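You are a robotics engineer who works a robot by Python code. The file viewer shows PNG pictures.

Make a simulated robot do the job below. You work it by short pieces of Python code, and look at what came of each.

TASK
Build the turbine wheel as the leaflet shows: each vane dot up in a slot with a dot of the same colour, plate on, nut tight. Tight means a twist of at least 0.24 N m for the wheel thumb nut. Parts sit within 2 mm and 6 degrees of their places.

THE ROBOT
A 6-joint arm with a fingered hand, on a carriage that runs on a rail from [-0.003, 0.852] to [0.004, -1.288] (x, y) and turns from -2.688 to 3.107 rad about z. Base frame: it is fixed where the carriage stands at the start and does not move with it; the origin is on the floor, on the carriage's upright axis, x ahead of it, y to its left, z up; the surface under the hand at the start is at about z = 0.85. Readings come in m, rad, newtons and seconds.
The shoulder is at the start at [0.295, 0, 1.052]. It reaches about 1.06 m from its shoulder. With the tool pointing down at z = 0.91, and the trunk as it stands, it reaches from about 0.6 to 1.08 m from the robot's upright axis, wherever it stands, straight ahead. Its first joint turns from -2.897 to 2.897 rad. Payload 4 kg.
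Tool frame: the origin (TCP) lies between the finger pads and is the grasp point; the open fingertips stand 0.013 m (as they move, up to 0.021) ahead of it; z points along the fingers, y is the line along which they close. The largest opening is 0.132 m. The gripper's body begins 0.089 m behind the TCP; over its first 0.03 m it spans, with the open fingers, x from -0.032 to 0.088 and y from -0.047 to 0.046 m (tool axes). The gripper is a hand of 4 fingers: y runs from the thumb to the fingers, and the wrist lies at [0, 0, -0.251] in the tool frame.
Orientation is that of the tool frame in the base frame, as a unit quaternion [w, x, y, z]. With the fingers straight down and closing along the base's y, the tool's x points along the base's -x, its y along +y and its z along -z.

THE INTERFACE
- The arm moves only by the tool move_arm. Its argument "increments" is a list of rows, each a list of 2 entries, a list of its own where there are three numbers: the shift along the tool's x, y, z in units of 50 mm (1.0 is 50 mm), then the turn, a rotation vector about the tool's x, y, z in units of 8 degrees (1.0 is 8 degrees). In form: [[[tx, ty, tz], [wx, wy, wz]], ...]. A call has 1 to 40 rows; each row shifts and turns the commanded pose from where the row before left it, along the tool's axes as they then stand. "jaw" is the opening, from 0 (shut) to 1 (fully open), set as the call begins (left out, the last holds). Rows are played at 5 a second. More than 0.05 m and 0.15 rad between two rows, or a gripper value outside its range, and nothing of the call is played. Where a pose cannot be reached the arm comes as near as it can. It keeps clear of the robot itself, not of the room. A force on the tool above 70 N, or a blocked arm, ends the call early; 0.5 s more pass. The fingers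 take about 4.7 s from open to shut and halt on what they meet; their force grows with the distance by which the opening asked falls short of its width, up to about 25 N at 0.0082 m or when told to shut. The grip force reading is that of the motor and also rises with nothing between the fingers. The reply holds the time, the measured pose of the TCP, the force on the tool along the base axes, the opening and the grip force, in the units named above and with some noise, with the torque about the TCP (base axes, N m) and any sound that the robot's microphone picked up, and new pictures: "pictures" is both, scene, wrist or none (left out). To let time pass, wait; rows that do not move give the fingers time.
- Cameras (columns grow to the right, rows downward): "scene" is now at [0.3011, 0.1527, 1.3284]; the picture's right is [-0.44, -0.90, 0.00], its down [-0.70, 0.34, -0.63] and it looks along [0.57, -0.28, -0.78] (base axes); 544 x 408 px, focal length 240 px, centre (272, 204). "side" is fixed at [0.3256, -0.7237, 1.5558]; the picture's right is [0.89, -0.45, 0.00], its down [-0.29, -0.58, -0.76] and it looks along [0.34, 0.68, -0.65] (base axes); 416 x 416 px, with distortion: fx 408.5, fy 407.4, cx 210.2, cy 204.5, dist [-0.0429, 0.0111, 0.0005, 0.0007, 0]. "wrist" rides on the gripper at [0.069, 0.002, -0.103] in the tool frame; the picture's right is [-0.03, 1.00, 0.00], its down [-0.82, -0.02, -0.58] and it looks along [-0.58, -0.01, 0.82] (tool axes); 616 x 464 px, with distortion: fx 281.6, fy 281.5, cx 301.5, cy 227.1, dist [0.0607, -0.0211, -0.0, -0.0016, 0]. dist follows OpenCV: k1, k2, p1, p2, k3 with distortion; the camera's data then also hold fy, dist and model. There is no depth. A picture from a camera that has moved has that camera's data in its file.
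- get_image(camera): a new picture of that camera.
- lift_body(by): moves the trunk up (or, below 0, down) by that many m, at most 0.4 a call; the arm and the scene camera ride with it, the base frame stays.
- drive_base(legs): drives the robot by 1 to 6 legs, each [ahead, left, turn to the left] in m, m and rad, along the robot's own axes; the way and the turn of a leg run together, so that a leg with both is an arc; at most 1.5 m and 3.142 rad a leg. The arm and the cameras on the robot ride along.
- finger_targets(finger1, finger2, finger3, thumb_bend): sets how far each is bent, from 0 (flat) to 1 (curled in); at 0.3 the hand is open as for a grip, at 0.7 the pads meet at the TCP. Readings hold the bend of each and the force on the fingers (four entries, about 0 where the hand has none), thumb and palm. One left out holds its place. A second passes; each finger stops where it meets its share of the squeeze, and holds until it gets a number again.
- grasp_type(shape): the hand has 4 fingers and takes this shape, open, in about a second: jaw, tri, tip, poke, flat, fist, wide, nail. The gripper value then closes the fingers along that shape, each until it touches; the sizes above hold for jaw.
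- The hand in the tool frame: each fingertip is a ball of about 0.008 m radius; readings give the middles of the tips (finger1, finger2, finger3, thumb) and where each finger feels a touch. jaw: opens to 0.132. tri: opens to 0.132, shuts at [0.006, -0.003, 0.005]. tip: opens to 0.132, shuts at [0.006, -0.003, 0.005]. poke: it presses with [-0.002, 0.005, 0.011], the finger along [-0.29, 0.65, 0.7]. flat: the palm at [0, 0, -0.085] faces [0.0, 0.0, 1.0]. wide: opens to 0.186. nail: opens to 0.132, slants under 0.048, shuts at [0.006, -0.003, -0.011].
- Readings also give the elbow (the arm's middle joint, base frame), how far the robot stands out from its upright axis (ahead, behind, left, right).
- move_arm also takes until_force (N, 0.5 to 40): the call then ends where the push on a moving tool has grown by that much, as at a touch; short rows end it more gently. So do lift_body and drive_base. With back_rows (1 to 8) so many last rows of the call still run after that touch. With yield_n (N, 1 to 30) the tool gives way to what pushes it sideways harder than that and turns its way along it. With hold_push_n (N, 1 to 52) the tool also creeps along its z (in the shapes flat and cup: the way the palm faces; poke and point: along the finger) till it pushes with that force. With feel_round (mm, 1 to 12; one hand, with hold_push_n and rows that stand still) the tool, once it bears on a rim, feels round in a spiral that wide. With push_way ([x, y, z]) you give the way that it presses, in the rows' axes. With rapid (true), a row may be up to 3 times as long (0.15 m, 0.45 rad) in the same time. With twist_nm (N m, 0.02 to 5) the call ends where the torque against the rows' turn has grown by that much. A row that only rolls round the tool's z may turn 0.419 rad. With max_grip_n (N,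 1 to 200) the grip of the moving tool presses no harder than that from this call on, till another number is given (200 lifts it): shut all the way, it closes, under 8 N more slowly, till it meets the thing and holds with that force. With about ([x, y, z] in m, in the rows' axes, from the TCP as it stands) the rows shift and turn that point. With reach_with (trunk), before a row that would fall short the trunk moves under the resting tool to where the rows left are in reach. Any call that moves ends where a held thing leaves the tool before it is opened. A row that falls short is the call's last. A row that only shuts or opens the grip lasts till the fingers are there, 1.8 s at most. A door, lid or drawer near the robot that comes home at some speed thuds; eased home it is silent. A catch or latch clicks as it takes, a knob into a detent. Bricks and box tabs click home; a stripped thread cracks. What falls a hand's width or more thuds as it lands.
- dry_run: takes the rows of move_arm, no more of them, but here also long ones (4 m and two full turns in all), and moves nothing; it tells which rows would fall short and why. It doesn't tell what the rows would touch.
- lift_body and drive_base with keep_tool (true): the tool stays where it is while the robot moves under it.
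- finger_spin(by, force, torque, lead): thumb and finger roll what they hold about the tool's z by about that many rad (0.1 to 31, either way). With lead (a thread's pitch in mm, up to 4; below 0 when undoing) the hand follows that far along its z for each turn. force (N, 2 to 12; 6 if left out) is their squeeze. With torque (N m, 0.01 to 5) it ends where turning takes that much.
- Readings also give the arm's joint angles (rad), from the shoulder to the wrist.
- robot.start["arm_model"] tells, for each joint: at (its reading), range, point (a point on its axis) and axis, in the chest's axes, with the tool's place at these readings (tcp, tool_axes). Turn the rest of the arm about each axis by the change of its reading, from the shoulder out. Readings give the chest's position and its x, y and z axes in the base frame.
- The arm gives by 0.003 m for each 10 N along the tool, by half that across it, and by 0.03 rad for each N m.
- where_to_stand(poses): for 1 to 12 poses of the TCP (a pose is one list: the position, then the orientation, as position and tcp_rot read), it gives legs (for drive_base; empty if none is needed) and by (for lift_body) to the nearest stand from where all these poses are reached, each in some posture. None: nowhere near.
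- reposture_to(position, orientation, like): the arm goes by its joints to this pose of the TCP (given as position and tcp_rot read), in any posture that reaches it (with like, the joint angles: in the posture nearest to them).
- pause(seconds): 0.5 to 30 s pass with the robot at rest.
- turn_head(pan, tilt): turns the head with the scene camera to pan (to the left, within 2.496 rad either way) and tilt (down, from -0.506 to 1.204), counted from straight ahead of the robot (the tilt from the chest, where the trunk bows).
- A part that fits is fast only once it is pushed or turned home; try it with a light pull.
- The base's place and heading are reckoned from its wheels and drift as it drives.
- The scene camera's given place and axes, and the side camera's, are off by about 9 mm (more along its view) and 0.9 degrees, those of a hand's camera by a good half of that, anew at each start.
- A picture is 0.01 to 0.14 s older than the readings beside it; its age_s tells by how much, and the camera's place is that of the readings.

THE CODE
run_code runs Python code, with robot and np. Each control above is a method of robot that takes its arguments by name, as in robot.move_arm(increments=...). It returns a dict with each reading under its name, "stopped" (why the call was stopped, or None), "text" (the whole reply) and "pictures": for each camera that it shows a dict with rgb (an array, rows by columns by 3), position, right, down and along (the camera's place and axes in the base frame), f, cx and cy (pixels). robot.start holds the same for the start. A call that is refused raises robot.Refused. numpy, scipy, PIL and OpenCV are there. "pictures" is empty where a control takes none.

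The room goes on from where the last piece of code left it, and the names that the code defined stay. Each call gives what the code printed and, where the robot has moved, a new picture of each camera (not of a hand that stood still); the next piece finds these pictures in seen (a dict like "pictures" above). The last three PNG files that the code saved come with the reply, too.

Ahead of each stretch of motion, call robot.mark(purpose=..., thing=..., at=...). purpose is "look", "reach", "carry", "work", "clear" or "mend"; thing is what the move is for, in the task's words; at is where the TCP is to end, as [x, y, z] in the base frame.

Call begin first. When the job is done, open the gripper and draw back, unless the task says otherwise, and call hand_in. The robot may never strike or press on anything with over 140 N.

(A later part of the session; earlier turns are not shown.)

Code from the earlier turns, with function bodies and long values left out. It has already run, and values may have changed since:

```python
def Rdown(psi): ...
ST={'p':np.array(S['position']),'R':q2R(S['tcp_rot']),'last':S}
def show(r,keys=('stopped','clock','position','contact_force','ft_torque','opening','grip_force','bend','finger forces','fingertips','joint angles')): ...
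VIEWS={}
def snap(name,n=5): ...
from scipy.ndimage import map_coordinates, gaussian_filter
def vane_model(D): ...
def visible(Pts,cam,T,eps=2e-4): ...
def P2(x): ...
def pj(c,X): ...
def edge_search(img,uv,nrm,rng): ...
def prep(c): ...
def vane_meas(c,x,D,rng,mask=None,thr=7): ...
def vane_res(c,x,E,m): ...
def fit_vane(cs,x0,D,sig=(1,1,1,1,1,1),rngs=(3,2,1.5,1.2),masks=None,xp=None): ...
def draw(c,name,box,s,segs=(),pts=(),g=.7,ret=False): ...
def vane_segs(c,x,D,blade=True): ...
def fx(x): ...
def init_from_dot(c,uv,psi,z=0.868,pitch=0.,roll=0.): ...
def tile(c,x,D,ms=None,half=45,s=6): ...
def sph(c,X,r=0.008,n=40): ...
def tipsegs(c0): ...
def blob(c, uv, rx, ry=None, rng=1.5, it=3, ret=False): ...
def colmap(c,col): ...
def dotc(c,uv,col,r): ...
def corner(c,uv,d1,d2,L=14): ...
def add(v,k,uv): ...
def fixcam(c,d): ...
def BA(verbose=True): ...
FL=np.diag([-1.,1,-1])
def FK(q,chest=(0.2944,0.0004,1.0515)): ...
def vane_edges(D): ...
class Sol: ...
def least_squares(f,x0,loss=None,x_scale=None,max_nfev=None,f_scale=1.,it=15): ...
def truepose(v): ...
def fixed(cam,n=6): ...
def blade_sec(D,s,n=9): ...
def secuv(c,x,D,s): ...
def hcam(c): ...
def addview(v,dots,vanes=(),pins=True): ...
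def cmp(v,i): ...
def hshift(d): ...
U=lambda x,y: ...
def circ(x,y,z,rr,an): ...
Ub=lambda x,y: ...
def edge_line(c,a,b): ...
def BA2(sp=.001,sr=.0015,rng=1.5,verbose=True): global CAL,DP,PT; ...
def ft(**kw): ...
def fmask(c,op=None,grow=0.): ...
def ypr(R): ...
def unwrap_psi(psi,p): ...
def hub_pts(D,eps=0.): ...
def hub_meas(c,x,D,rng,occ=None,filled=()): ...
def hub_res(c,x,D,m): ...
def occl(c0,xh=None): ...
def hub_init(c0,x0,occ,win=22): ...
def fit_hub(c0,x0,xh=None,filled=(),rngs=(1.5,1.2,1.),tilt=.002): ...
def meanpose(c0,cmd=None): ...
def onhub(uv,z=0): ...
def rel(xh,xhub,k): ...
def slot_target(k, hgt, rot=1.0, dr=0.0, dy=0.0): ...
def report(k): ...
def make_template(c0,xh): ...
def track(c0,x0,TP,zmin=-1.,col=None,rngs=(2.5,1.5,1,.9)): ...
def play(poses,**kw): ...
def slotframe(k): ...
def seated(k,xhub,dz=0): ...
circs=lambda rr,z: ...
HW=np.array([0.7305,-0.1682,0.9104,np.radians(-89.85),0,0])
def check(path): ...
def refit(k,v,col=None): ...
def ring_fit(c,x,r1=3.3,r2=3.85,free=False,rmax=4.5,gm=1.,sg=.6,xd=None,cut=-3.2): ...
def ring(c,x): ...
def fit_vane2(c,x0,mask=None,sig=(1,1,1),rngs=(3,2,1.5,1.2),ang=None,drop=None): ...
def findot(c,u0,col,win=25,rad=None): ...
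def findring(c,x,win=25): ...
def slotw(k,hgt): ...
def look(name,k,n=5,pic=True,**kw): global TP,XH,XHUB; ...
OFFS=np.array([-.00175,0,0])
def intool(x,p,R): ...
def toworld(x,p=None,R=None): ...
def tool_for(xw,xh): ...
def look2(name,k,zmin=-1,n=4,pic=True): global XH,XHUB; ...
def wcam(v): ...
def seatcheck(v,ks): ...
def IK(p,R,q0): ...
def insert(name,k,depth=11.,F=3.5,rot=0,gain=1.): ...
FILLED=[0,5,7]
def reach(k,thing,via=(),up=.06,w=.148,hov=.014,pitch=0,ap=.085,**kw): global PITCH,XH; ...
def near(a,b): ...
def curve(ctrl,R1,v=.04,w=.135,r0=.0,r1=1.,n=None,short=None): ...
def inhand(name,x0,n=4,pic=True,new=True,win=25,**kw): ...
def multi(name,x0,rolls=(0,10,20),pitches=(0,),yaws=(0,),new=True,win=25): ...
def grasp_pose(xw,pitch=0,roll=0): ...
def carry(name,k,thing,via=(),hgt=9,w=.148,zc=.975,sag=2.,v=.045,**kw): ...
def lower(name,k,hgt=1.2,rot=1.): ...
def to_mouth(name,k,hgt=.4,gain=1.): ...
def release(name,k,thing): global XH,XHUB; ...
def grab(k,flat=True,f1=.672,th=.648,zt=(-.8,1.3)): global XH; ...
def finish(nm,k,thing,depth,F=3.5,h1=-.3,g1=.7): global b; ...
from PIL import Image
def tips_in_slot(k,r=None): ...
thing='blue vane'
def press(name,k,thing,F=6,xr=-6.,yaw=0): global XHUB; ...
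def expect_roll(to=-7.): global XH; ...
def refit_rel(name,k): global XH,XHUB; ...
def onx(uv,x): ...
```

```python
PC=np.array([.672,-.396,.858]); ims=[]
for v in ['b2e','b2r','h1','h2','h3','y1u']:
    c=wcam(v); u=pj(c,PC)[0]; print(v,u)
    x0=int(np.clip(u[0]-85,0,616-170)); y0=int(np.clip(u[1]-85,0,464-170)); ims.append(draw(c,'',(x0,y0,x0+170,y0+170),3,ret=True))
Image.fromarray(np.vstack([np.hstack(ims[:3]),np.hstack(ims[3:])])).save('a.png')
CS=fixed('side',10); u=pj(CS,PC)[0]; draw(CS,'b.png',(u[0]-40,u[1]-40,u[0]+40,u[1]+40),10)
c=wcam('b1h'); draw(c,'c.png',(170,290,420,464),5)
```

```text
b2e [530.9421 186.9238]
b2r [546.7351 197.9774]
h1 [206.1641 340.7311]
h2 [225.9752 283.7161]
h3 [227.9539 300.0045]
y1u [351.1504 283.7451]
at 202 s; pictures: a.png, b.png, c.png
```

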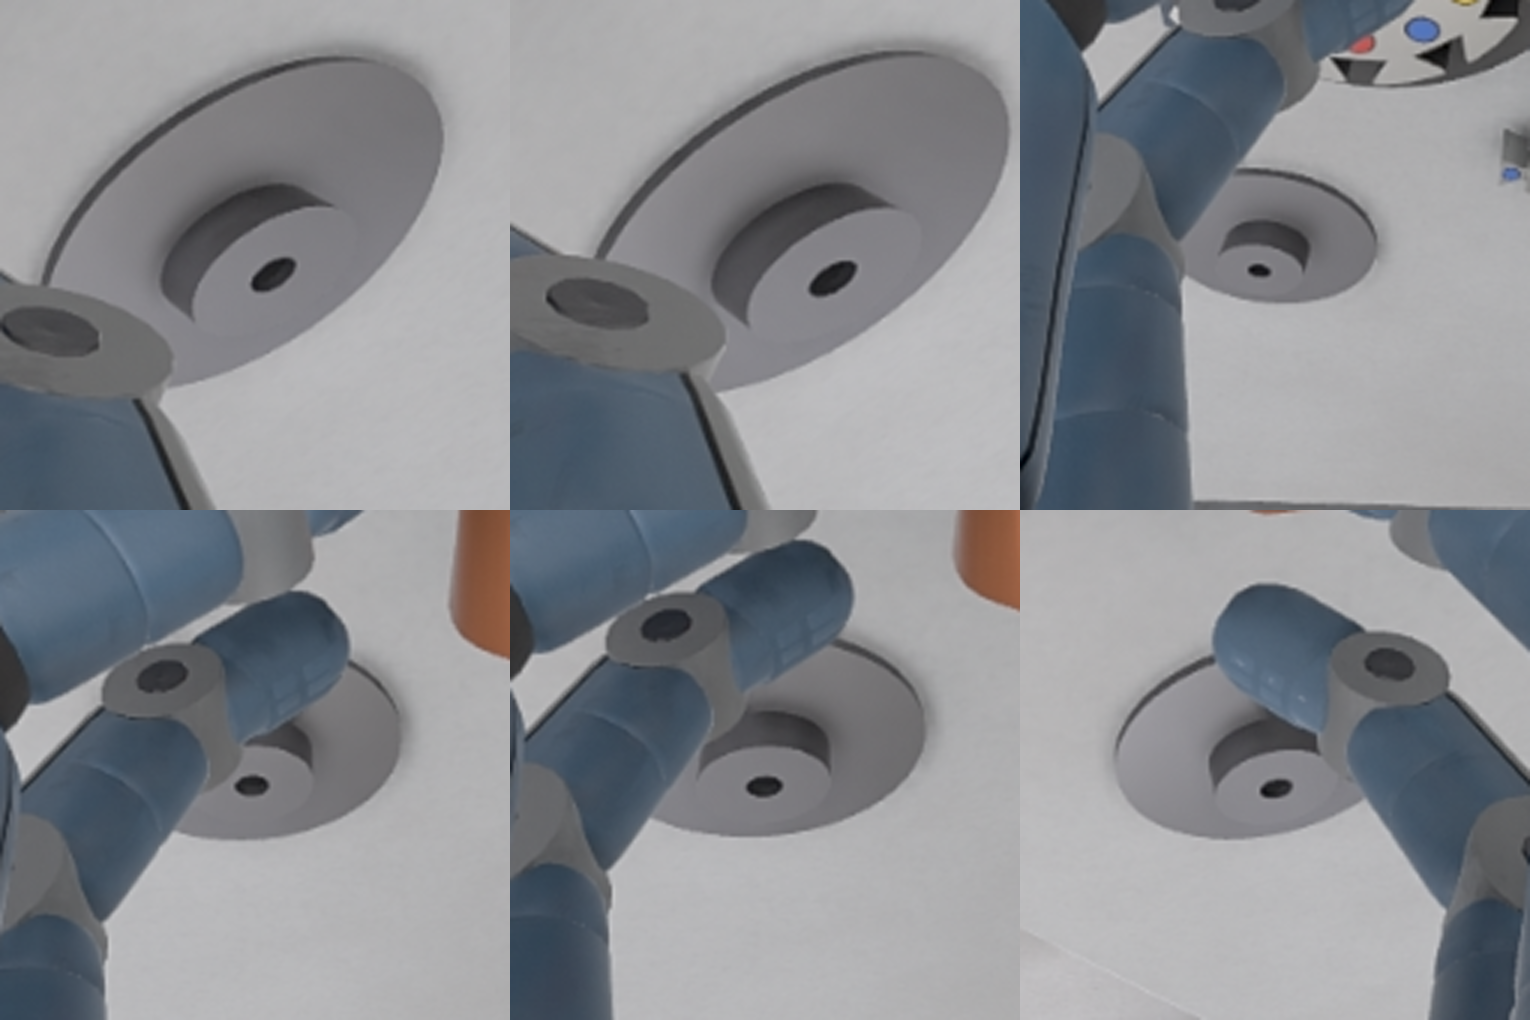

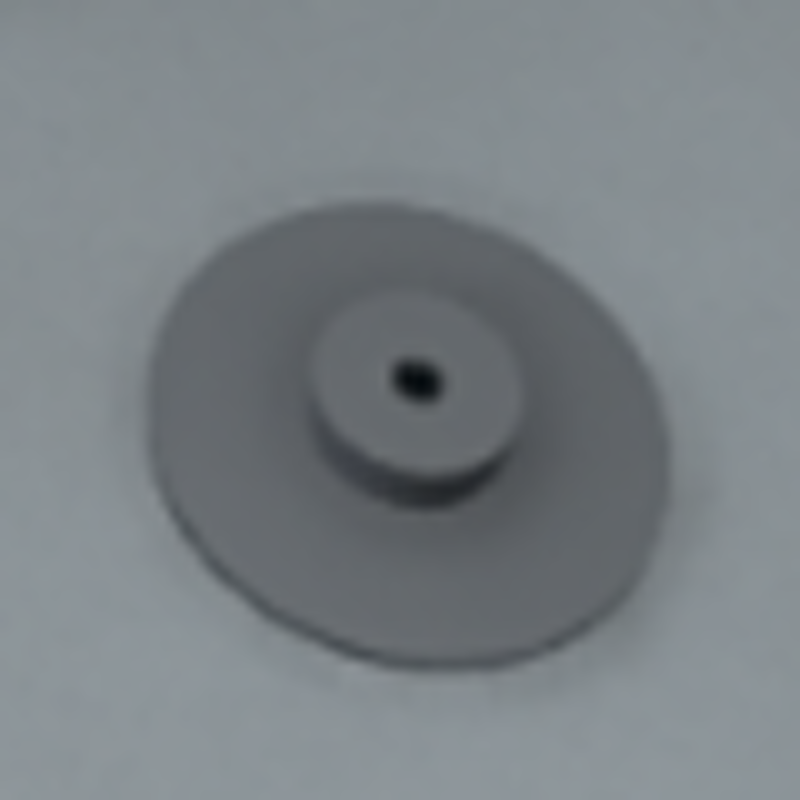

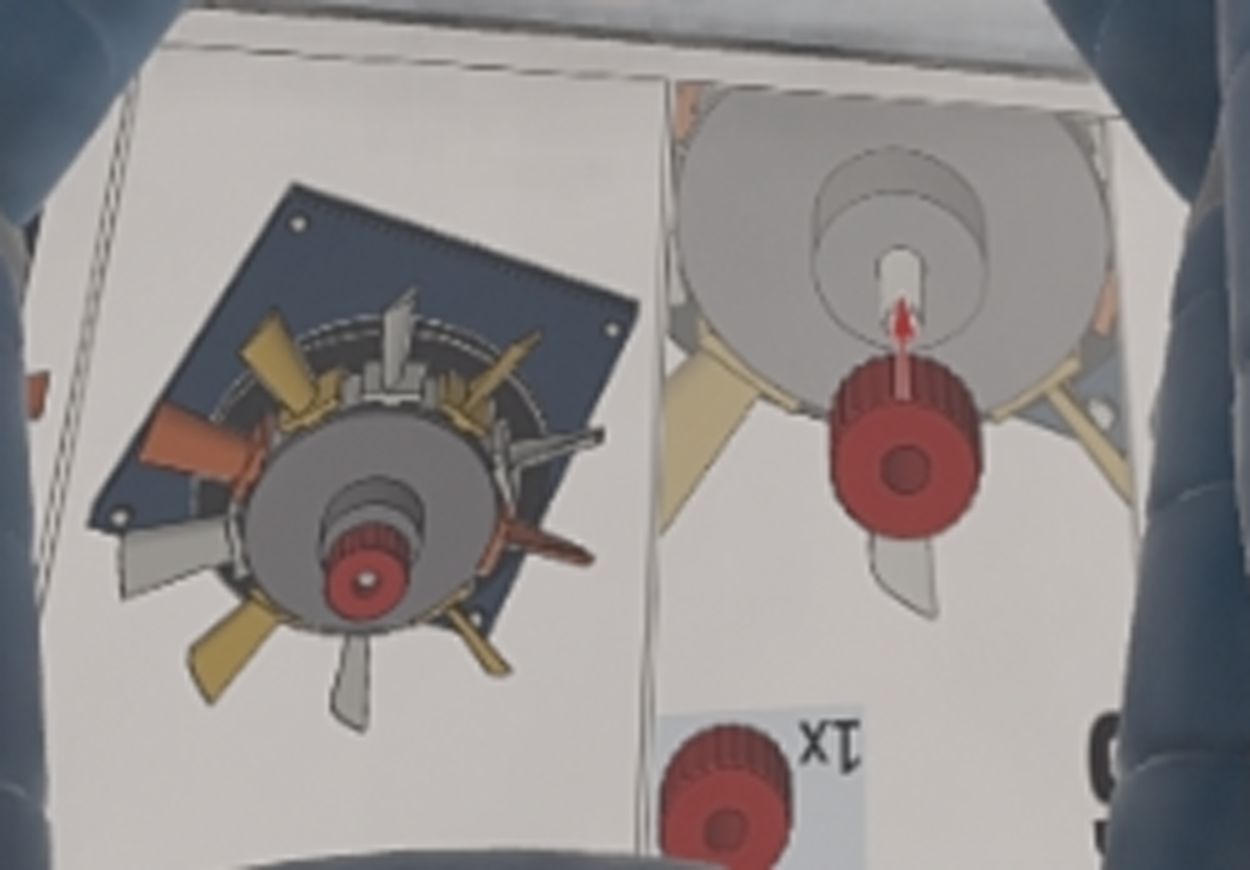

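```python
def ringpts(pose,circ,cam,occl=(),step=1.5):
    # circ: (r,z,kind); returns index, angle for visible samples
    p,R=P2(pose); o=R.T@(np.array(cam['position'])-p); I=[];A=[]
    for i,(r,z,kind) in enumerate(circ):
        n=int(np.clip(2*np.pi*r/np.linalg.norm(o)*cam['f']/step,12,260)); a=np.arange(n)*2*np.pi/n; N=np.c_[np.cos(a),np.sin(a),0*a]; X=N*r+[0,0,z]; d=o-X; dh=(d*N).sum(1)/np.linalg.norm(d,axis=1)
        ok=np.ones(n,bool) if kind=='all' else dh>.12
        for (ro,z0,z1) in occl:
            if z<z1-1e-6 and abs(r-ro)>1e-6:
                for zz in np.linspace(max(z0,z+1e-4),z1,5):
                    Q=X+d*((zz-z)/d[:,2])[:,None]; ok&=np.hypot(Q[:,0],Q[:,1])>ro+.001
        I+=[i]*ok.sum(); A+=list(a[ok])
    return np.array(I),np.array(A)
def ringX(pose,circ,I,A):
    p,R=P2(pose); r=np.array([c[0] for c in circ])[I]; z=np.array([c[1] for c in circ])[I]
    return np.c_[r*np.cos(A),r*np.sin(A),z]@R.T+p
def ringmeas(cam,pose,circ,occl,rng,mask=None,thr=5):
    I,A=ringpts(pose,circ,cam,occl); X=ringX(pose,circ,I,A); uv=pj(cam,X); t=pj(cam,ringX(pose,circ,I,A+1e-3))-uv; t/=np.linalg.norm(t,axis=1)[:,None]; n=np.c_[t[:,1],-t[:,0]]
    H_,W_=cam['flt'].shape[:2]; ok=(uv[:,0]>4)&(uv[:,0]<W_-5)&(uv[:,1]>4)&(uv[:,1]<H_-5)
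    if mask: ok&=mask(uv,X)
    I,A,uv,n=I[ok],A[ok],uv[ok],n[ok]; off,g=edge_search(prep(cam),uv,n,rng); ok=g>thr
    return I[ok],A[ok],(uv+n*off[:,None])[ok],n[ok]
def wmask(v):
    c0=VIEWS[v]; m=fmask(c0,grow=.002); p,R=meanpose(c0); return lambda uv,X:m(uv,(X-p)@(R@FL)-OFFS)
pcirc=lambda q:[(q[0],q[1],'all'),(q[0],0,'near'),(q[2],q[3],'all'),(q[2],q[1],'near'),(q[4],q[3],'all')]
poccl=lambda q:[(q[2],q[1],q[3])]
vs=['b2e','b2r','b2p','h1','h3','y1u','b4e']; cams=[wcam(v) for v in vs]+[CS]; masks=[wmask(v) for v in vs]+[None]
x=np.r_[.672,-.396,.849,.051,.003,.021,.016,.005,np.zeros(2*len(cams))]
# first line up the hole in each view
for j,c in enumerate(cams):
    if j==2: continue
    u=pj(c,np.r_[x[:2],x[2]+x[6]])[0]; x0,y0=int(u[0])-7,int(u[1])-5; w=gaussian_filter(c['flt'].sum(2),1.5)[y0:y0+11,max(x0,0):x0+15]; iy,ix=np.unravel_index(w.argmin(),w.shape); x[8+2*j:10+2*j]=[max(x0,0)+ix-u[0],y0+iy-u[1]]
print(x[8:].round(1))
for rng in (3,2,1.2,1,1):
    M=[]
    for j,(c,m) in enumerate(zip(cams,masks)):
        c2=dict(c); c2['cx']=c['cx']+x[8+2*j]; c2['cy']=c['cy']+x[9+2*j]; prep(c); c2['sp']=c['sp']; M.append(ringmeas(c2,np.r_[x[:3],0,0,0],pcirc(x[3:8]),poccl(x[3:8]),rng,m))
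    def f(y): return np.concatenate([((pj(c,ringX(np.r_[y[:3],0,0,0],pcirc(y[3:8]),I,A))+y[8+2*j:10+2*j]-uv)*n).sum(1) for j,(c,(I,A,uv,n)) in enumerate(zip(cams,M))]+[y[8:]*.7])
    s=least_squares(f,x,loss='soft_l1',f_scale=.4); x=s.x; print(x[:8].round(4),np.sqrt(np.mean(s.fun**2)).round(2),[len(m[0]) for m in M])
print(x[8:].round(1)); PLX=x[:3].copy(); PLQ=x[3:8].copy()
ims=[]
for j in (0,4,5):
    c=cams[j]; u=pj(c,PC)[0]; x0=int(np.clip(u[0]-75,0,616-150)); y0=int(np.clip(u[1]-75,0,464-150)); I,A=ringpts(np.r_[x[:3],0,0,0],pcirc(PLQ),c,poccl(PLQ),3)
    ims.append(draw(c,'',(x0,y0,x0+150,y0+150),4,pts=[(pj(c,ringX(np.r_[x[:3],0,0,0],pcirc(PLQ),I,A))+x[8+2*j:10+2*j],(0,255,0))],ret=True))
Image.fromarray(np.hstack(ims)).save('a.png')
```

```text
[-1.7 -0.4 -2.3  2.1  0.   0.  -4.7 -0.3 -1.7  0.6 -2.9  1.4 -5.2 -4.5 -0.3 -0.2]
[ 0.6705 -0.3962  0.8469  0.0513  0.0036  0.0199  0.0176  0.0052] 0.69 [242, 236, 139, 171, 220, 220, 40, 213]
[ 0.6704 -0.396   0.8469  0.0513  0.0037  0.0198  0.0176  0.0052] 0.46 [244, 235, 124, 167, 207, 222, 46, 213]
[ 0.6703 -0.3957  0.8468  0.0513  0.0037  0.0199  0.0177  0.0052] 0.31 [243, 222, 110, 165, 206, 222, 53, 211]
[ 0.6704 -0.3955  0.8469  0.0513  0.0037  0.0199  0.0177  0.0052] 0.28 [233, 217, 141, 167, 206, 221, 55, 212]
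[ 0.6704 -0.3953  0.8471  0.0512  0.0037  0.0199  0.0177  0.0052] 0.27 [232, 217, 141, 167, 206, 222, 55, 212]
[ 0.1 -0.5  1.2  0.1 -0.2  0.8 -3.1 -0.   0.6  0.7 -0.1  0.6  0.4 -0.9  0.8 -0.5]
at 202 s; pictures: a.png
```

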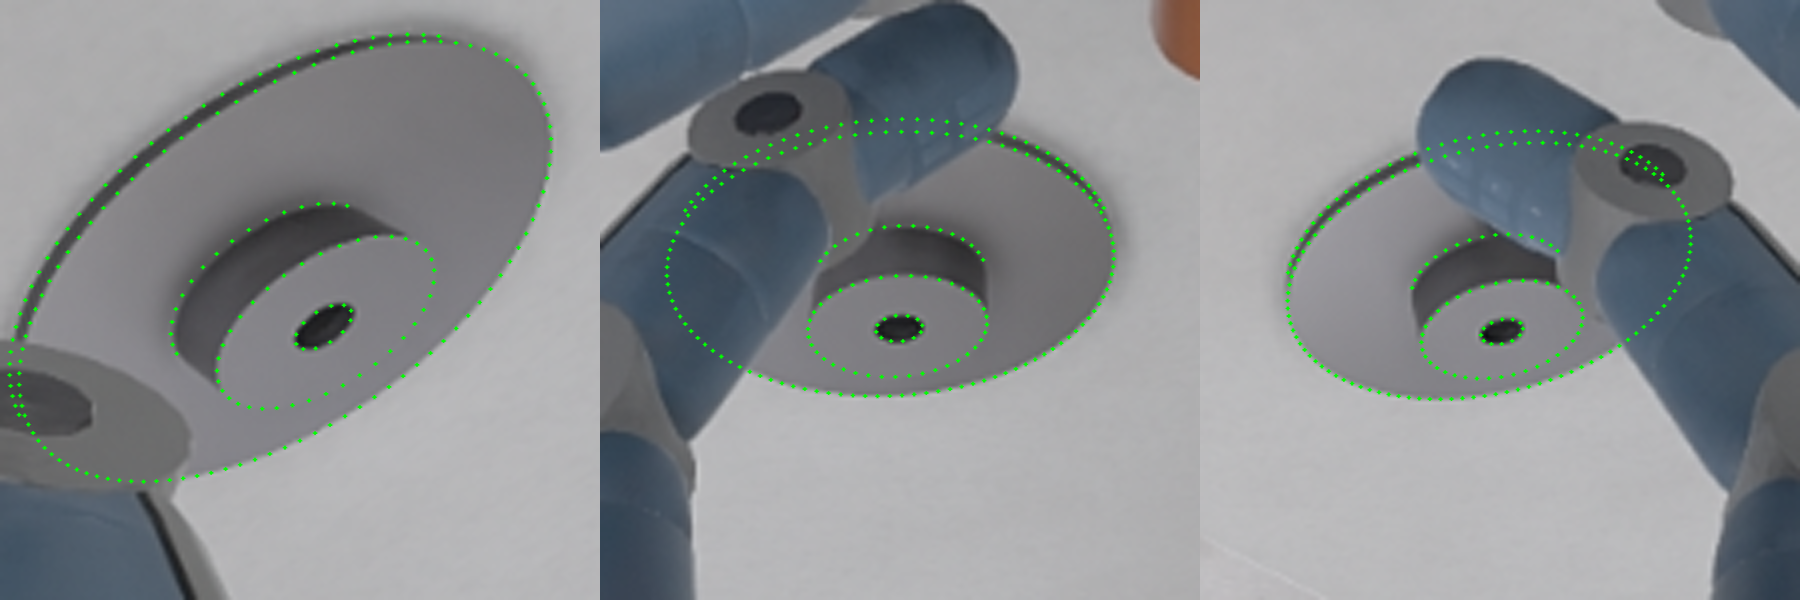

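```python
NC=np.array([.9065,-.106,.859]); ims=[]
for v in ['b4e','b4h','b4p','b1h','b1p','y2f']:
    c=wcam(v); u=pj(c,NC)[0]; print(v,u,c['position'])
    x0=int(np.clip(u[0]-50,0,616-100)); y0=int(np.clip(u[1]-50,0,464-100)); ims.append(draw(c,'',(x0,y0,x0+100,y0+100),5,g=.55,ret=True))
Image.fromarray(np.vstack([np.hstack(ims[:3]),np.hstack(ims[3:])])).save('a.png')
ims=[]
for v in ['b2p','b1p','y3p']:
    c=wcam(v); u=pj(c,np.r_[HW[:2],.93])[0]; x0=int(np.clip(u[0]-65,0,616-130)); ims.append(draw(c,'',(x0,0,x0+130,90),4,g=1.3,ret=True))
Image.fromarray(np.hstack(ims)).save('b.png')
```

```text
b4e [552.9188  89.8223] [ 0.7222 -0.1694  1.0358]
b4h [568.1273  98.7702] [ 0.7186 -0.1702  1.019 ]
b4p [527.7855 111.1912] [ 0.7386 -0.1453  1.0235]
b1h [295.3189 269.8943] [ 0.7295 -0.1759  1.0206]
b1p [255.8905 269.5072] [ 0.7105 -0.1433  1.0263]
y2f [425.825  227.2439] [ 0.7243 -0.1703  1.0231]
at 202 s; pictures: a.png, b.png
```

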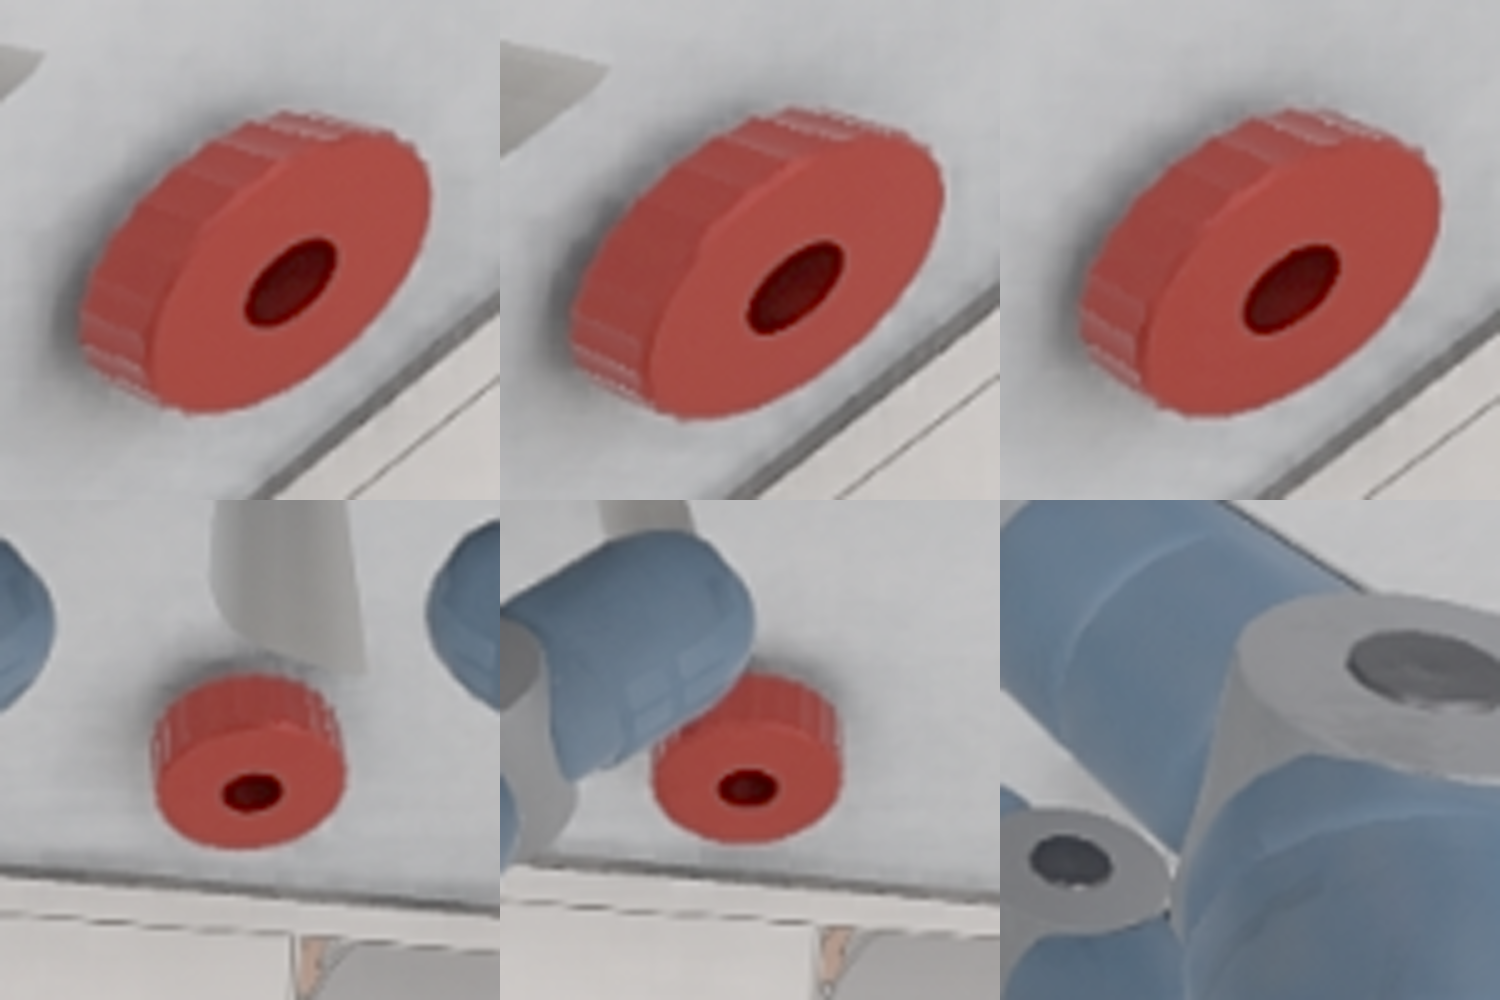

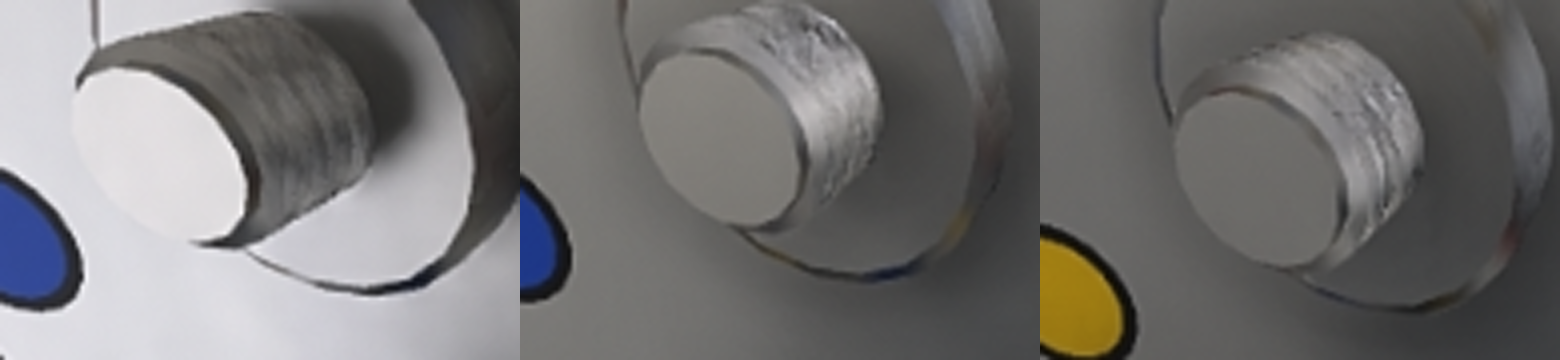

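```python
ncirc=lambda q:[(q[0],0,'all'),(q[1],0,'all'),(q[0]+.0003,-q[2],'near')]
good=[]
for v in VIEWS:
    try:
        if 'read' not in VIEWS[v]: continue
        c=wcam(v); u=pj(c,np.array([.9065,-.106,.867]))[0]
        if np.dot(np.array([.9065,-.106,.867])-c['position'],c['along'])>0 and 25<u[0]<590 and 25<u[1]<440 and wmask(v)(None,np.array([.9065,-.106,.867])+np.array([[0,0,0],[.012,0,0],[-.012,0,0],[0,.012,0],[0,-.012,0]])).all(): good.append(v); print(v,u.round(),c['position'].round(3))
    except Exception as er: print(v,er)
```

```text
start [160. 283.] [0.471 0.199 1.293]
a1 [228. 342.] [0.733 0.22  1.099]
a2 [218. 381.] [0.835 0.235 1.001]
a3 [215. 420.] [0.821 0.231 0.967]
a5 [216. 421.] [0.82  0.231 0.967]
b1e [307. 268.] [ 0.727 -0.162  1.036]
b1f [296. 271.] [ 0.73  -0.176  1.027]
b1g [296. 273.] [ 0.73  -0.176  1.025]
b1g2 [296. 274.] [ 0.729 -0.176  1.025]
b1h [296. 277.] [ 0.729 -0.176  1.021]
b1r [299. 277.] [ 0.73  -0.178  1.021]
b1p [256. 277.] [ 0.711 -0.143  1.026]
b4e [563.  93.] [ 0.722 -0.169  1.036]
b4f [572. 101.] [ 0.719 -0.17   1.024]
b4g [572. 101.] [ 0.719 -0.17   1.024]
b4h [580. 103.] [ 0.719 -0.17   1.019]
b4r [578. 104.] [ 0.718 -0.17   1.021]
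b4p [537. 116.] [ 0.739 -0.145  1.024]
b3b [502. 175.] [0.722 0.037 0.972]
b3b2 [455. 187.] [0.72  0.036 0.972]
b3c [489. 178.] [0.72  0.037 0.972]
b3e [135. 115.] [ 0.737 -0.165  1.036]
at 202 s; pictures: none, as the robot has not moved
```

```python
vs=['a1','a2','a3','b1f','b1h','b4e','b4p']; cams=[wcam(v) for v in vs]+[CS]; masks=[wmask(v) for v in vs]+[None]
x=np.r_[.9065,-.106,.867,.016,.005,.015,np.zeros(2*len(cams))]
for j,c in enumerate(cams):
    u=pj(c,x[:3])[0]; x0,y0=int(u[0])-6,int(u[1])-4; w=gaussian_filter(c['flt'][...,0],1.)[y0:y0+9,x0:x0+13]; iy,ix=np.unravel_index(w.argmin(),w.shape); x[6+2*j:8+2*j]=[x0+ix-u[0],y0+iy-u[1]] if j>2 else 0
print(x[6:].round(1))
for rng in (2,2,1.5,1.2,1,1):
    M=[]
    for j,(c,m) in enumerate(zip(cams,masks)):
        c2=dict(c); c2['cx']=c['cx']+x[6+2*j]; c2['cy']=c['cy']+x[7+2*j]; prep(c); c2['sp']=c['sp']; M.append(ringmeas(c2,np.r_[x[:3],0,0,0],ncirc(x[3:6]),(),rng,m,thr=3))
    def f(y): return np.concatenate([((pj(c,ringX(np.r_[y[:3],0,0,0],ncirc(y[3:6]),I,A))+y[6+2*j:8+2*j]-uv)*n).sum(1) for j,(c,(I,A,uv,n)) in enumerate(zip(cams,M))]+[y[6:]*.7])
    s=least_squares(f,x,loss='soft_l1',f_scale=.4); x=s.x; print(x[:6].round(4),np.sqrt(np.mean(s.fun**2)).round(2),[len(m[0]) for m in M])
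print(x[6:].round(1)); NTX=x[:3].copy(); NTQ=x[3:6].copy()
ims=[]
for j,w_ in ((1,20),(2,20),(4,30),(5,50)):
    c=cams[j]; u=pj(c,NTX-[0,0,.008])[0]; x0=int(np.clip(u[0]-w_,0,616-2*w_)); y0=int(np.clip(u[1]-w_,0,464-2*w_)); I,A=ringpts(np.r_[x[:3],0,0,0],ncirc(NTQ),c,(),3)
    ims.append(draw(c,'',(x0,y0,x0+2*w_,y0+2*w_),300//w_,pts=[(pj(c,ringX(np.r_[x[:3],0,0,0],ncirc(NTQ),I,A))+x[6+2*j:8+2*j],(0,255,0))],ret=True))
Image.fromarray(np.vstack([np.hstack(ims[:2]),np.hstack(ims[2:])])).save('a.png')
```

```text
[ 0.   0.   0.   0.   0.   0.   0.3 -1.2  0.7 -0.1  1.8 -3.3  2.8 -3.   0.5  0.3]
[ 0.9058 -0.1054  0.8668  0.0161  0.0047  0.0147] 0.84 [76, 83, 79, 110, 114, 70, 83, 48]
[ 0.9058 -0.1055  0.8666  0.0162  0.0048  0.0145] 0.79 [75, 83, 81, 120, 128, 73, 91, 48]
[ 0.9059 -0.1056  0.8668  0.0162  0.0049  0.0147] 0.59 [68, 81, 79, 114, 111, 70, 82, 48]
[ 0.9058 -0.1057  0.8669  0.0161  0.005   0.0149] 0.45 [56, 77, 75, 108, 104, 56, 72, 39]
[ 0.9058 -0.1058  0.867   0.016   0.0049  0.0151] 0.37 [56, 73, 73, 104, 100, 55, 63, 37]
[ 0.9059 -0.1059  0.867   0.016   0.005   0.0151] 0.33 [54, 71, 72, 101, 98, 53, 63, 36]
[ 0.   0.3  0.1  0.3  0.1 -0.3 -1.7 -0.1 -1.5  0.3 -0.5 -0.4  0.4 -0.5  0.8  0.3]
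at 202 s; pictures: a.png
```

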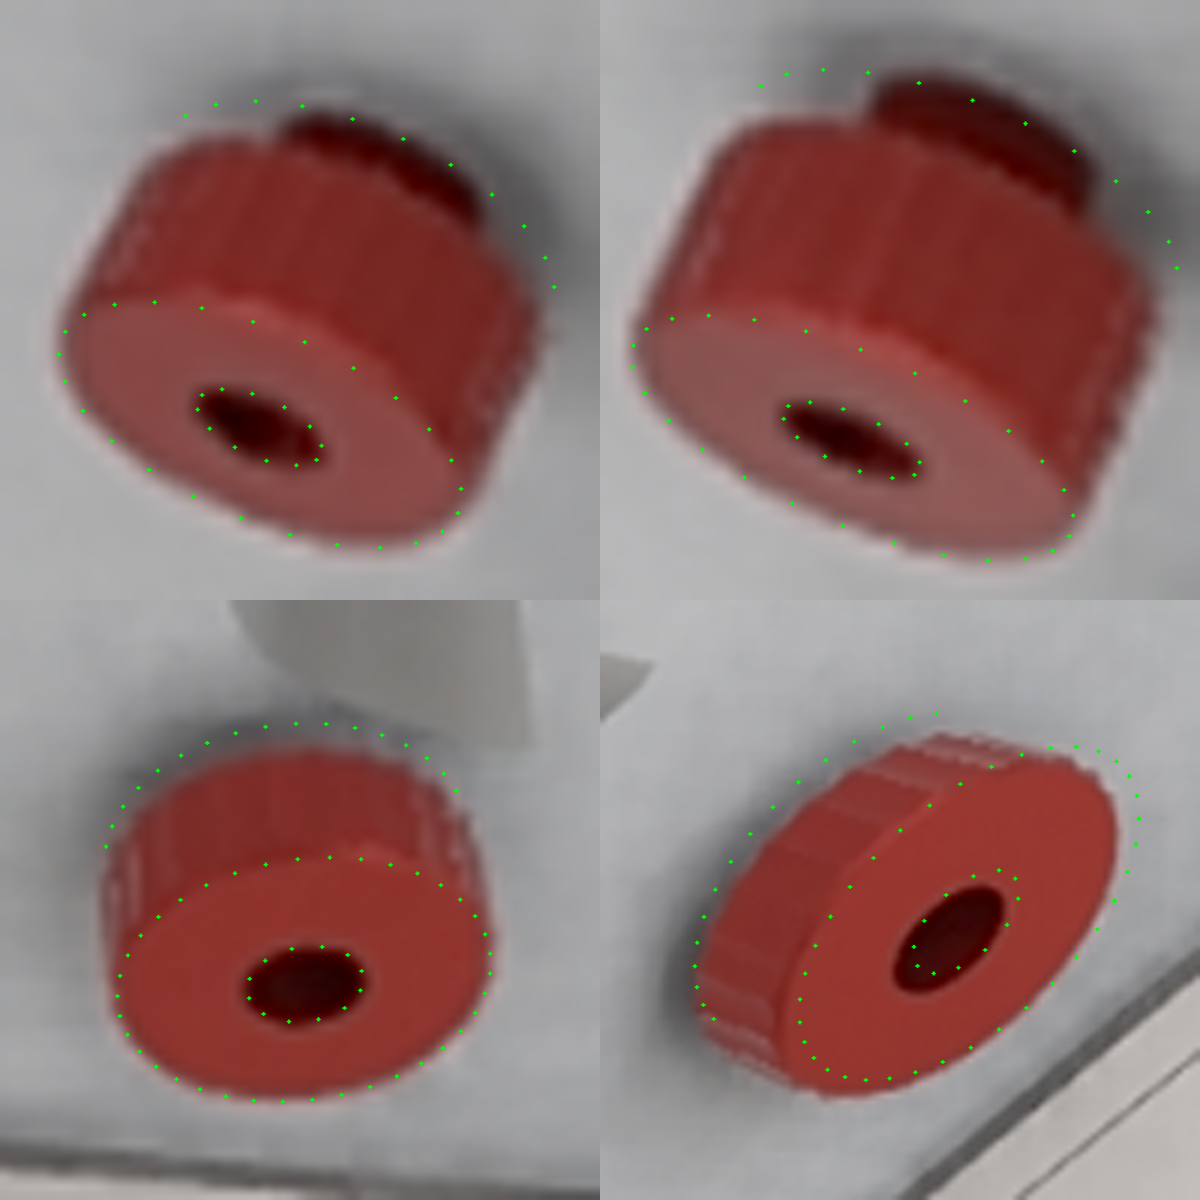

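```python
thing='plate'
def fit_rings(name,x0,circ,occl,rngs=(4,3,2,1.5,1.2),sig=.02,pic=True,box=(110,0,480,290),sc=3,thr=4,grow=.0015,new=True,n=5):
    c0=snap(name,n) if new else VIEWS[name]; prep(c0); h=hcam(c0); x=np.array(x0,float); m=fmask(c0,grow=grow); t0=x[4:].copy()
    for rng in rngs:
        I,A,uv,nn=ringmeas(h,x,circ,occl,rng,m,thr)
        f=lambda y:np.r_[((pj(h,ringX(np.r_[y[:3],0,y[3:]],circ,I,A))-uv)*nn).sum(1),(y[3:]-t0)/sig]
        s=least_squares(f,np.r_[x[:3],x[4:]],loss='cauchy',f_scale=.5*rng); x=np.r_[s.x[:3],0,s.x[3:]]
    print(name,fx(x),'rms %.2f'%np.sqrt(np.mean(s.fun**2)),[(int((I==i).sum()),round(float(np.mean(s.fun[:len(I)][I==i])),2)) for i in range(len(circ)) if (I==i).any()])
    if pic:
        a=np.linspace(0,2*np.pi,100); draw(h,'a.png',box,sc,[(pj(h,ringX(x,circ,np.full(100,i),a)),(0,255,0)) for i in range(len(circ)) if circ[i][2]=='all'],[(uv,(255,0,255))])
    c0['xo']=x; return x
g=np.array([PLX[0],PLX[1],.869]); Rt=Rdown(np.radians(-165)); p=ST['p']
path=curve([p+[0,0,.05],[.66,-.27,.985],[g[0],g[1],.96],g+[0,0,.02]],Rt,r0=.1,r1=.92,w=.148,v=.045); print(len(path),[q[0].round(3).tolist() for q in path]); assert check(path)
robot.mark(purpose='reach',thing=thing,at=g.tolist())
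r=play(path,jaw=.33); show(r,('clock','contact_force','joint angles','fingertips'))
x0=intool(np.r_[PLX,np.radians(-165),0,0],ST['p'],ST['R']); print(fx(x0))
XP=fit_rings('pa',x0,pcirc(PLQ),poccl(PLQ),rngs=(6,4,3,2,1.5,1.2))
```

```text
12 [[0.67, -0.131, 0.945], [0.669, -0.14, 0.964], [0.668, -0.164, 0.979], [0.665, -0.198, 0.984], [0.663, -0.236, 0.984], [0.663, -0.275, 0.981], [0.664, -0.314, 0.976], [0.667, -0.351, 0.967], [0.669, -0.378, 0.948], [0.67, -0.391, 0.922], [0.67, -0.395, 0.901], [0.67, -0.395, 0.889]]
clock : 205.3
contact_force : [0.3, -0.5, 0.4]
joint angles : [0.813, 0.564, 0.0, 1.833, 0.005, 0.745, 0.492]
fingertips : [[0.0184, 0.0297, 0.0058], [-0.0171, 0.0301, 0.005], [-0.0177, -0.0295, 0.0055], [0.0175, -0.0304, 0.0047]]
psi -164.94 z axis [ 0.0037  0.0025 -1.    ]
[ 0.0018  0.     -0.0419 -0.      0.      0.    ]
pa [ 0.0012 -0.0011 -0.0412  0.     -0.4     0.2   ] rms 0.37 [(154, -0.1), (117, 0.43), (39, -0.2), (39, 0.39)]
at 205 s; pictures: scene, wrist, side, a.png
```

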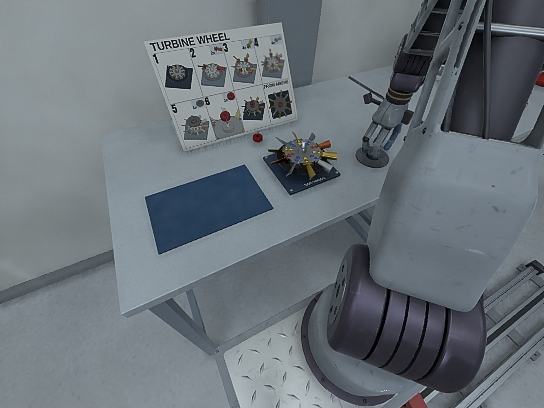

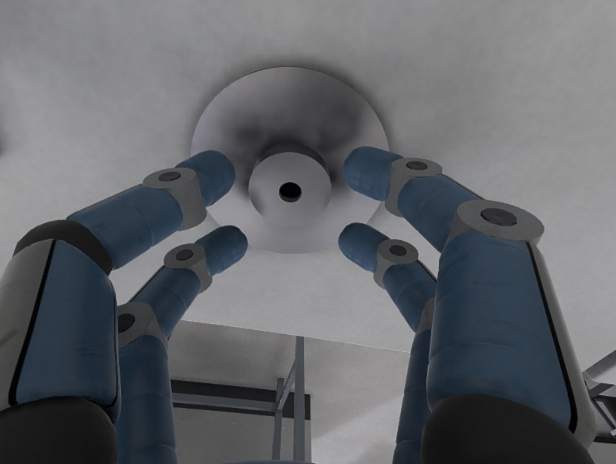

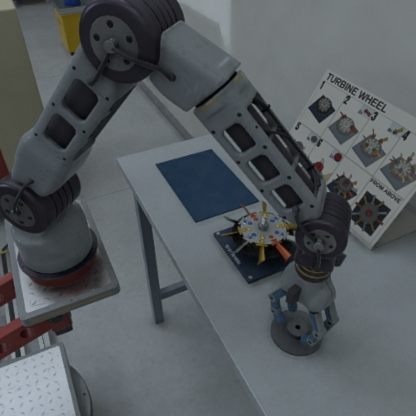

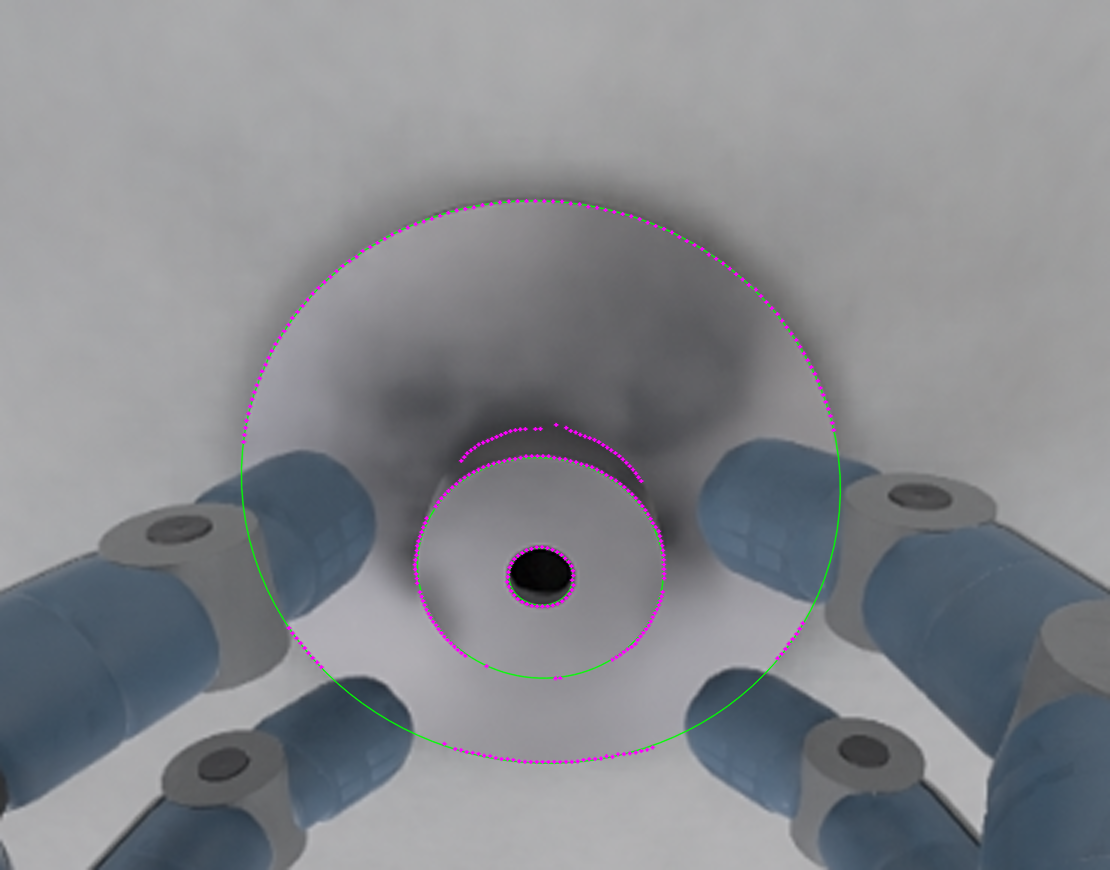

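```python
e=1000*(XP[:3]-[.0016,0,-.0215]); g=hshift(e)
r=play(curve([g+[0,0,.008],g],ST['R'],n=3),jaw=.29); show(r,('clock','contact_force','finger forces','position'))
XP=fit_rings('pb',np.r_[.0016,0,-.0215,0,0,0],pcirc(PLQ),poccl(PLQ),rngs=(5,3,2,1.5,1.2))
assert abs(XP[0]-.0016)<.0015 and abs(XP[1])<.002 and abs(XP[2]+.0215)<.0013
r=play([(ST['p'],ST['R'])],jaw=0,max_grip_n=15); show(r,('clock','contact_force','finger forces','fingertips','touch','opening','grip_force'))
XP=fit_rings('pc',XP,pcirc(PLQ),poccl(PLQ),rngs=(5,3,2,1.5,1.2))
```

```text
clock : 206.3
contact_force : [0.0, -0.7, 1.3]
finger forces : [0.4, 0.1, 0.0, 0.0, 0.1, 0.0]
position : [0.6715, -0.3938, 0.8688]
psi -165.07 z axis [ 0.0037  0.0025 -1.    ]
pb [ 0.0024  0.0003 -0.0223  0.     -0.5     0.2   ] rms 0.42 [(142, -0.14), (140, 0.52), (40, -0.21), (44, 0.45)]
clock : 207.6
contact_force : [-0.3, 0.3, -0.1]
finger forces : [13.5, 13.3, 13.5, 0.1, 12.5, 0.0]
fingertips : [[0.0177, 0.0156, 0.0048], [-0.0183, 0.0173, 0.0051], [-0.018, -0.0169, 0.0052], [0.0195, -0.0145, 0.0046]]
touch : [[0.0145, 0.0124, 0.0053], [-0.0149, 0.0129, 0.0057], [-0.0141, -0.0139, 0.0047], [0.0143, -0.0122, 0.0056]]
opening : 0.0187
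grip_force : 15.3
psi -165.07 z axis [ 0.0037  0.0025 -1.    ]
pc [ 0.0028  0.     -0.0214  0.     -0.2     0.2   ] rms 0.40 [(132, -0.09), (11, 0.22), (68, 0.58), (13, -0.29), (44, 0.45)]
at 208 s; pictures: scene, wrist, side, a.png
```

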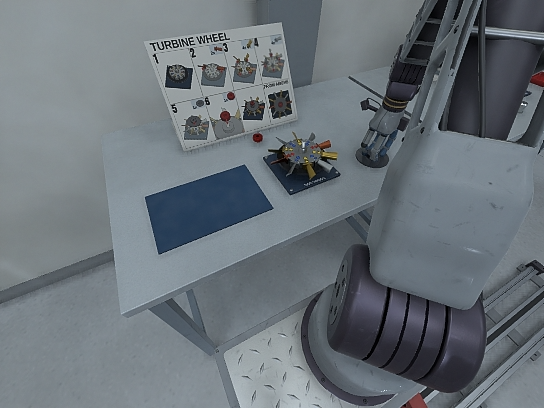

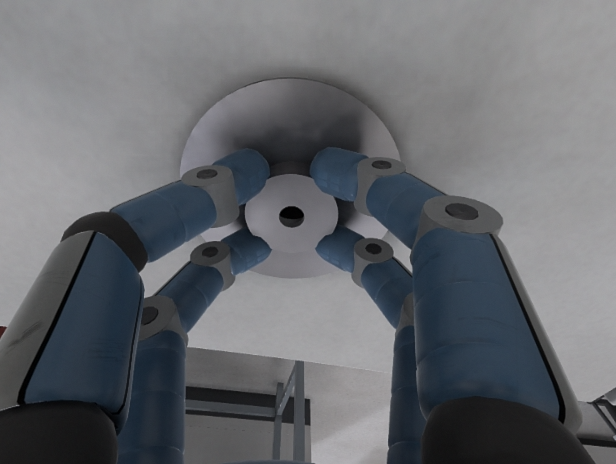

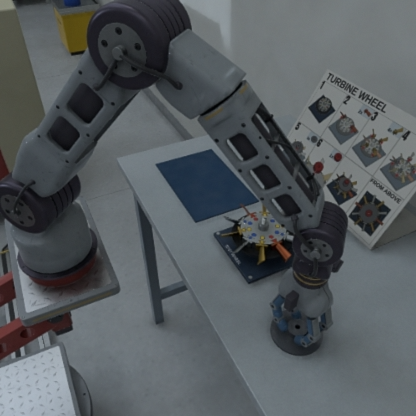

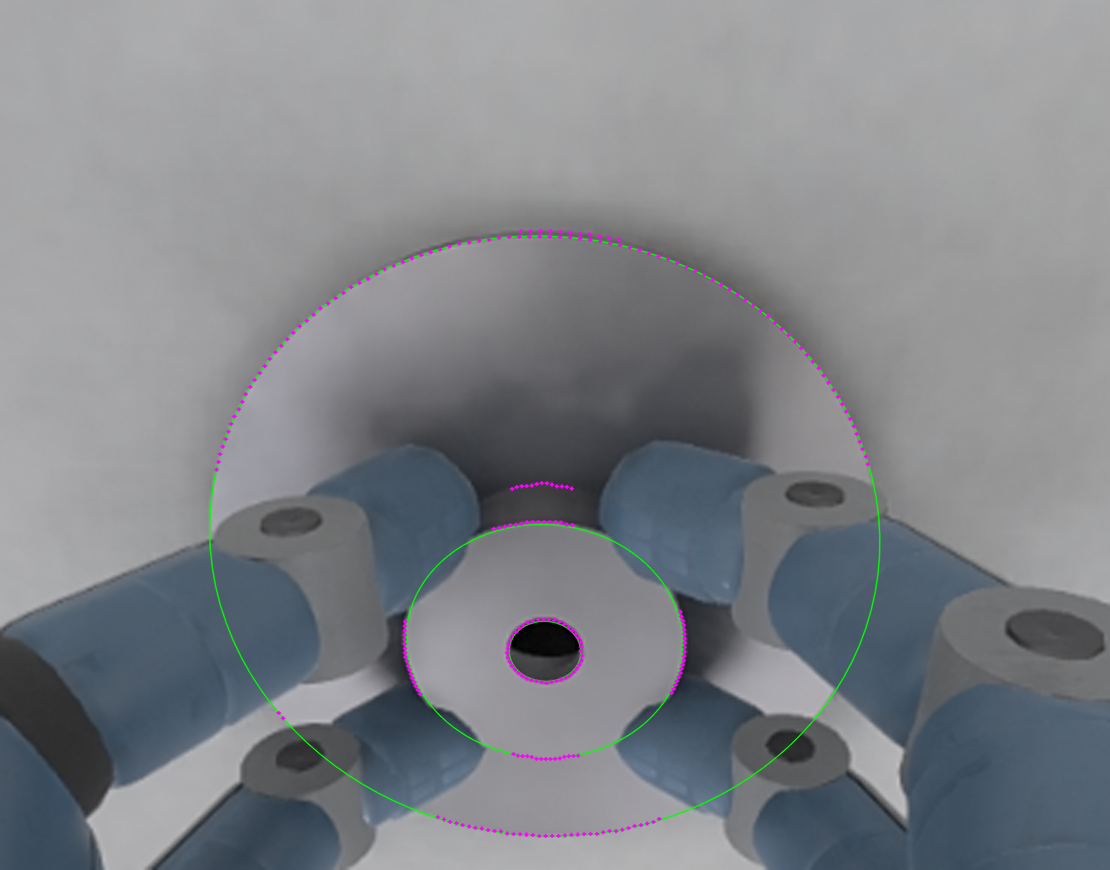

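```python
Rt=Rdown(np.radians(-90)); g=np.r_[HW[:2],HW[2]+.038]-Rt@FL@(XP[:3]+OFFS); p=ST['p']
path=curve([[p[0],p[1],.965],[.70,-.28,.99],[g[0],g[1],.995],g],Rt,r0=.08,r1=.92,w=.14,v=.04); print(len(path),[q[0].round(3).tolist() for q in path]); assert check(path)
robot.mark(purpose='carry',thing=thing,at=(g-[0,0,.038]).tolist())
r=play(path); show(r,('clock','contact_force','finger forces','joint angles','fingertips'))
XP=fit_rings('pd',XP,pcirc(PLQ),poccl(PLQ),rngs=(4,3,2,1.5,1.2))
c0=VIEWS['pd']; print('hub in hand',fx(intool(HW,*meanpose(c0,ST['p']))),'read-cmd',1000*(meanpose(c0)[0]-ST['p']))
```

```text
14 [[0.671, -0.394, 0.879], [0.671, -0.393, 0.894], [0.672, -0.39, 0.915], [0.674, -0.382, 0.939], [0.678, -0.367, 0.962], [0.684, -0.341, 0.977], [0.692, -0.311, 0.983], [0.7, -0.281, 0.987], [0.708, -0.251, 0.991], [0.715, -0.224, 0.992], [0.721, -0.199, 0.992], [0.727, -0.179, 0.988], [0.73, -0.168, 0.979], [0.73, -0.165, 0.97]]
clock : 210.8
contact_force : [0.1, -0.3, -2.4]
finger forces : [13.7, 14.0, 19.5, 0.0, 15.7, 0.0]
joint angles : [0.367, 0.293, 0.0, 2.021, 0.005, 0.827, -0.368]
fingertips : [[0.0179, 0.0153, 0.0044], [-0.0178, 0.0161, 0.0045], [-0.0174, -0.0182, 0.0046], [0.0202, -0.0132, 0.0033]]
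psi -90.08 z axis [ 0.0014  0.0014 -1.    ]
pd [ 0.0028 -0.0003 -0.0211  0.      0.8     1.2   ] rms 0.46 [(132, 0.0), (23, -0.01), (70, 0.37), (6, -0.41), (40, 0.55)]
hub in hand [ 0.0029  0.0003 -0.0601  0.3    -0.2    -0.1   ] read-cmd [-0.6114 -0.2114  1.0308]
at 211 s; pictures: scene, wrist, side, a.png
```

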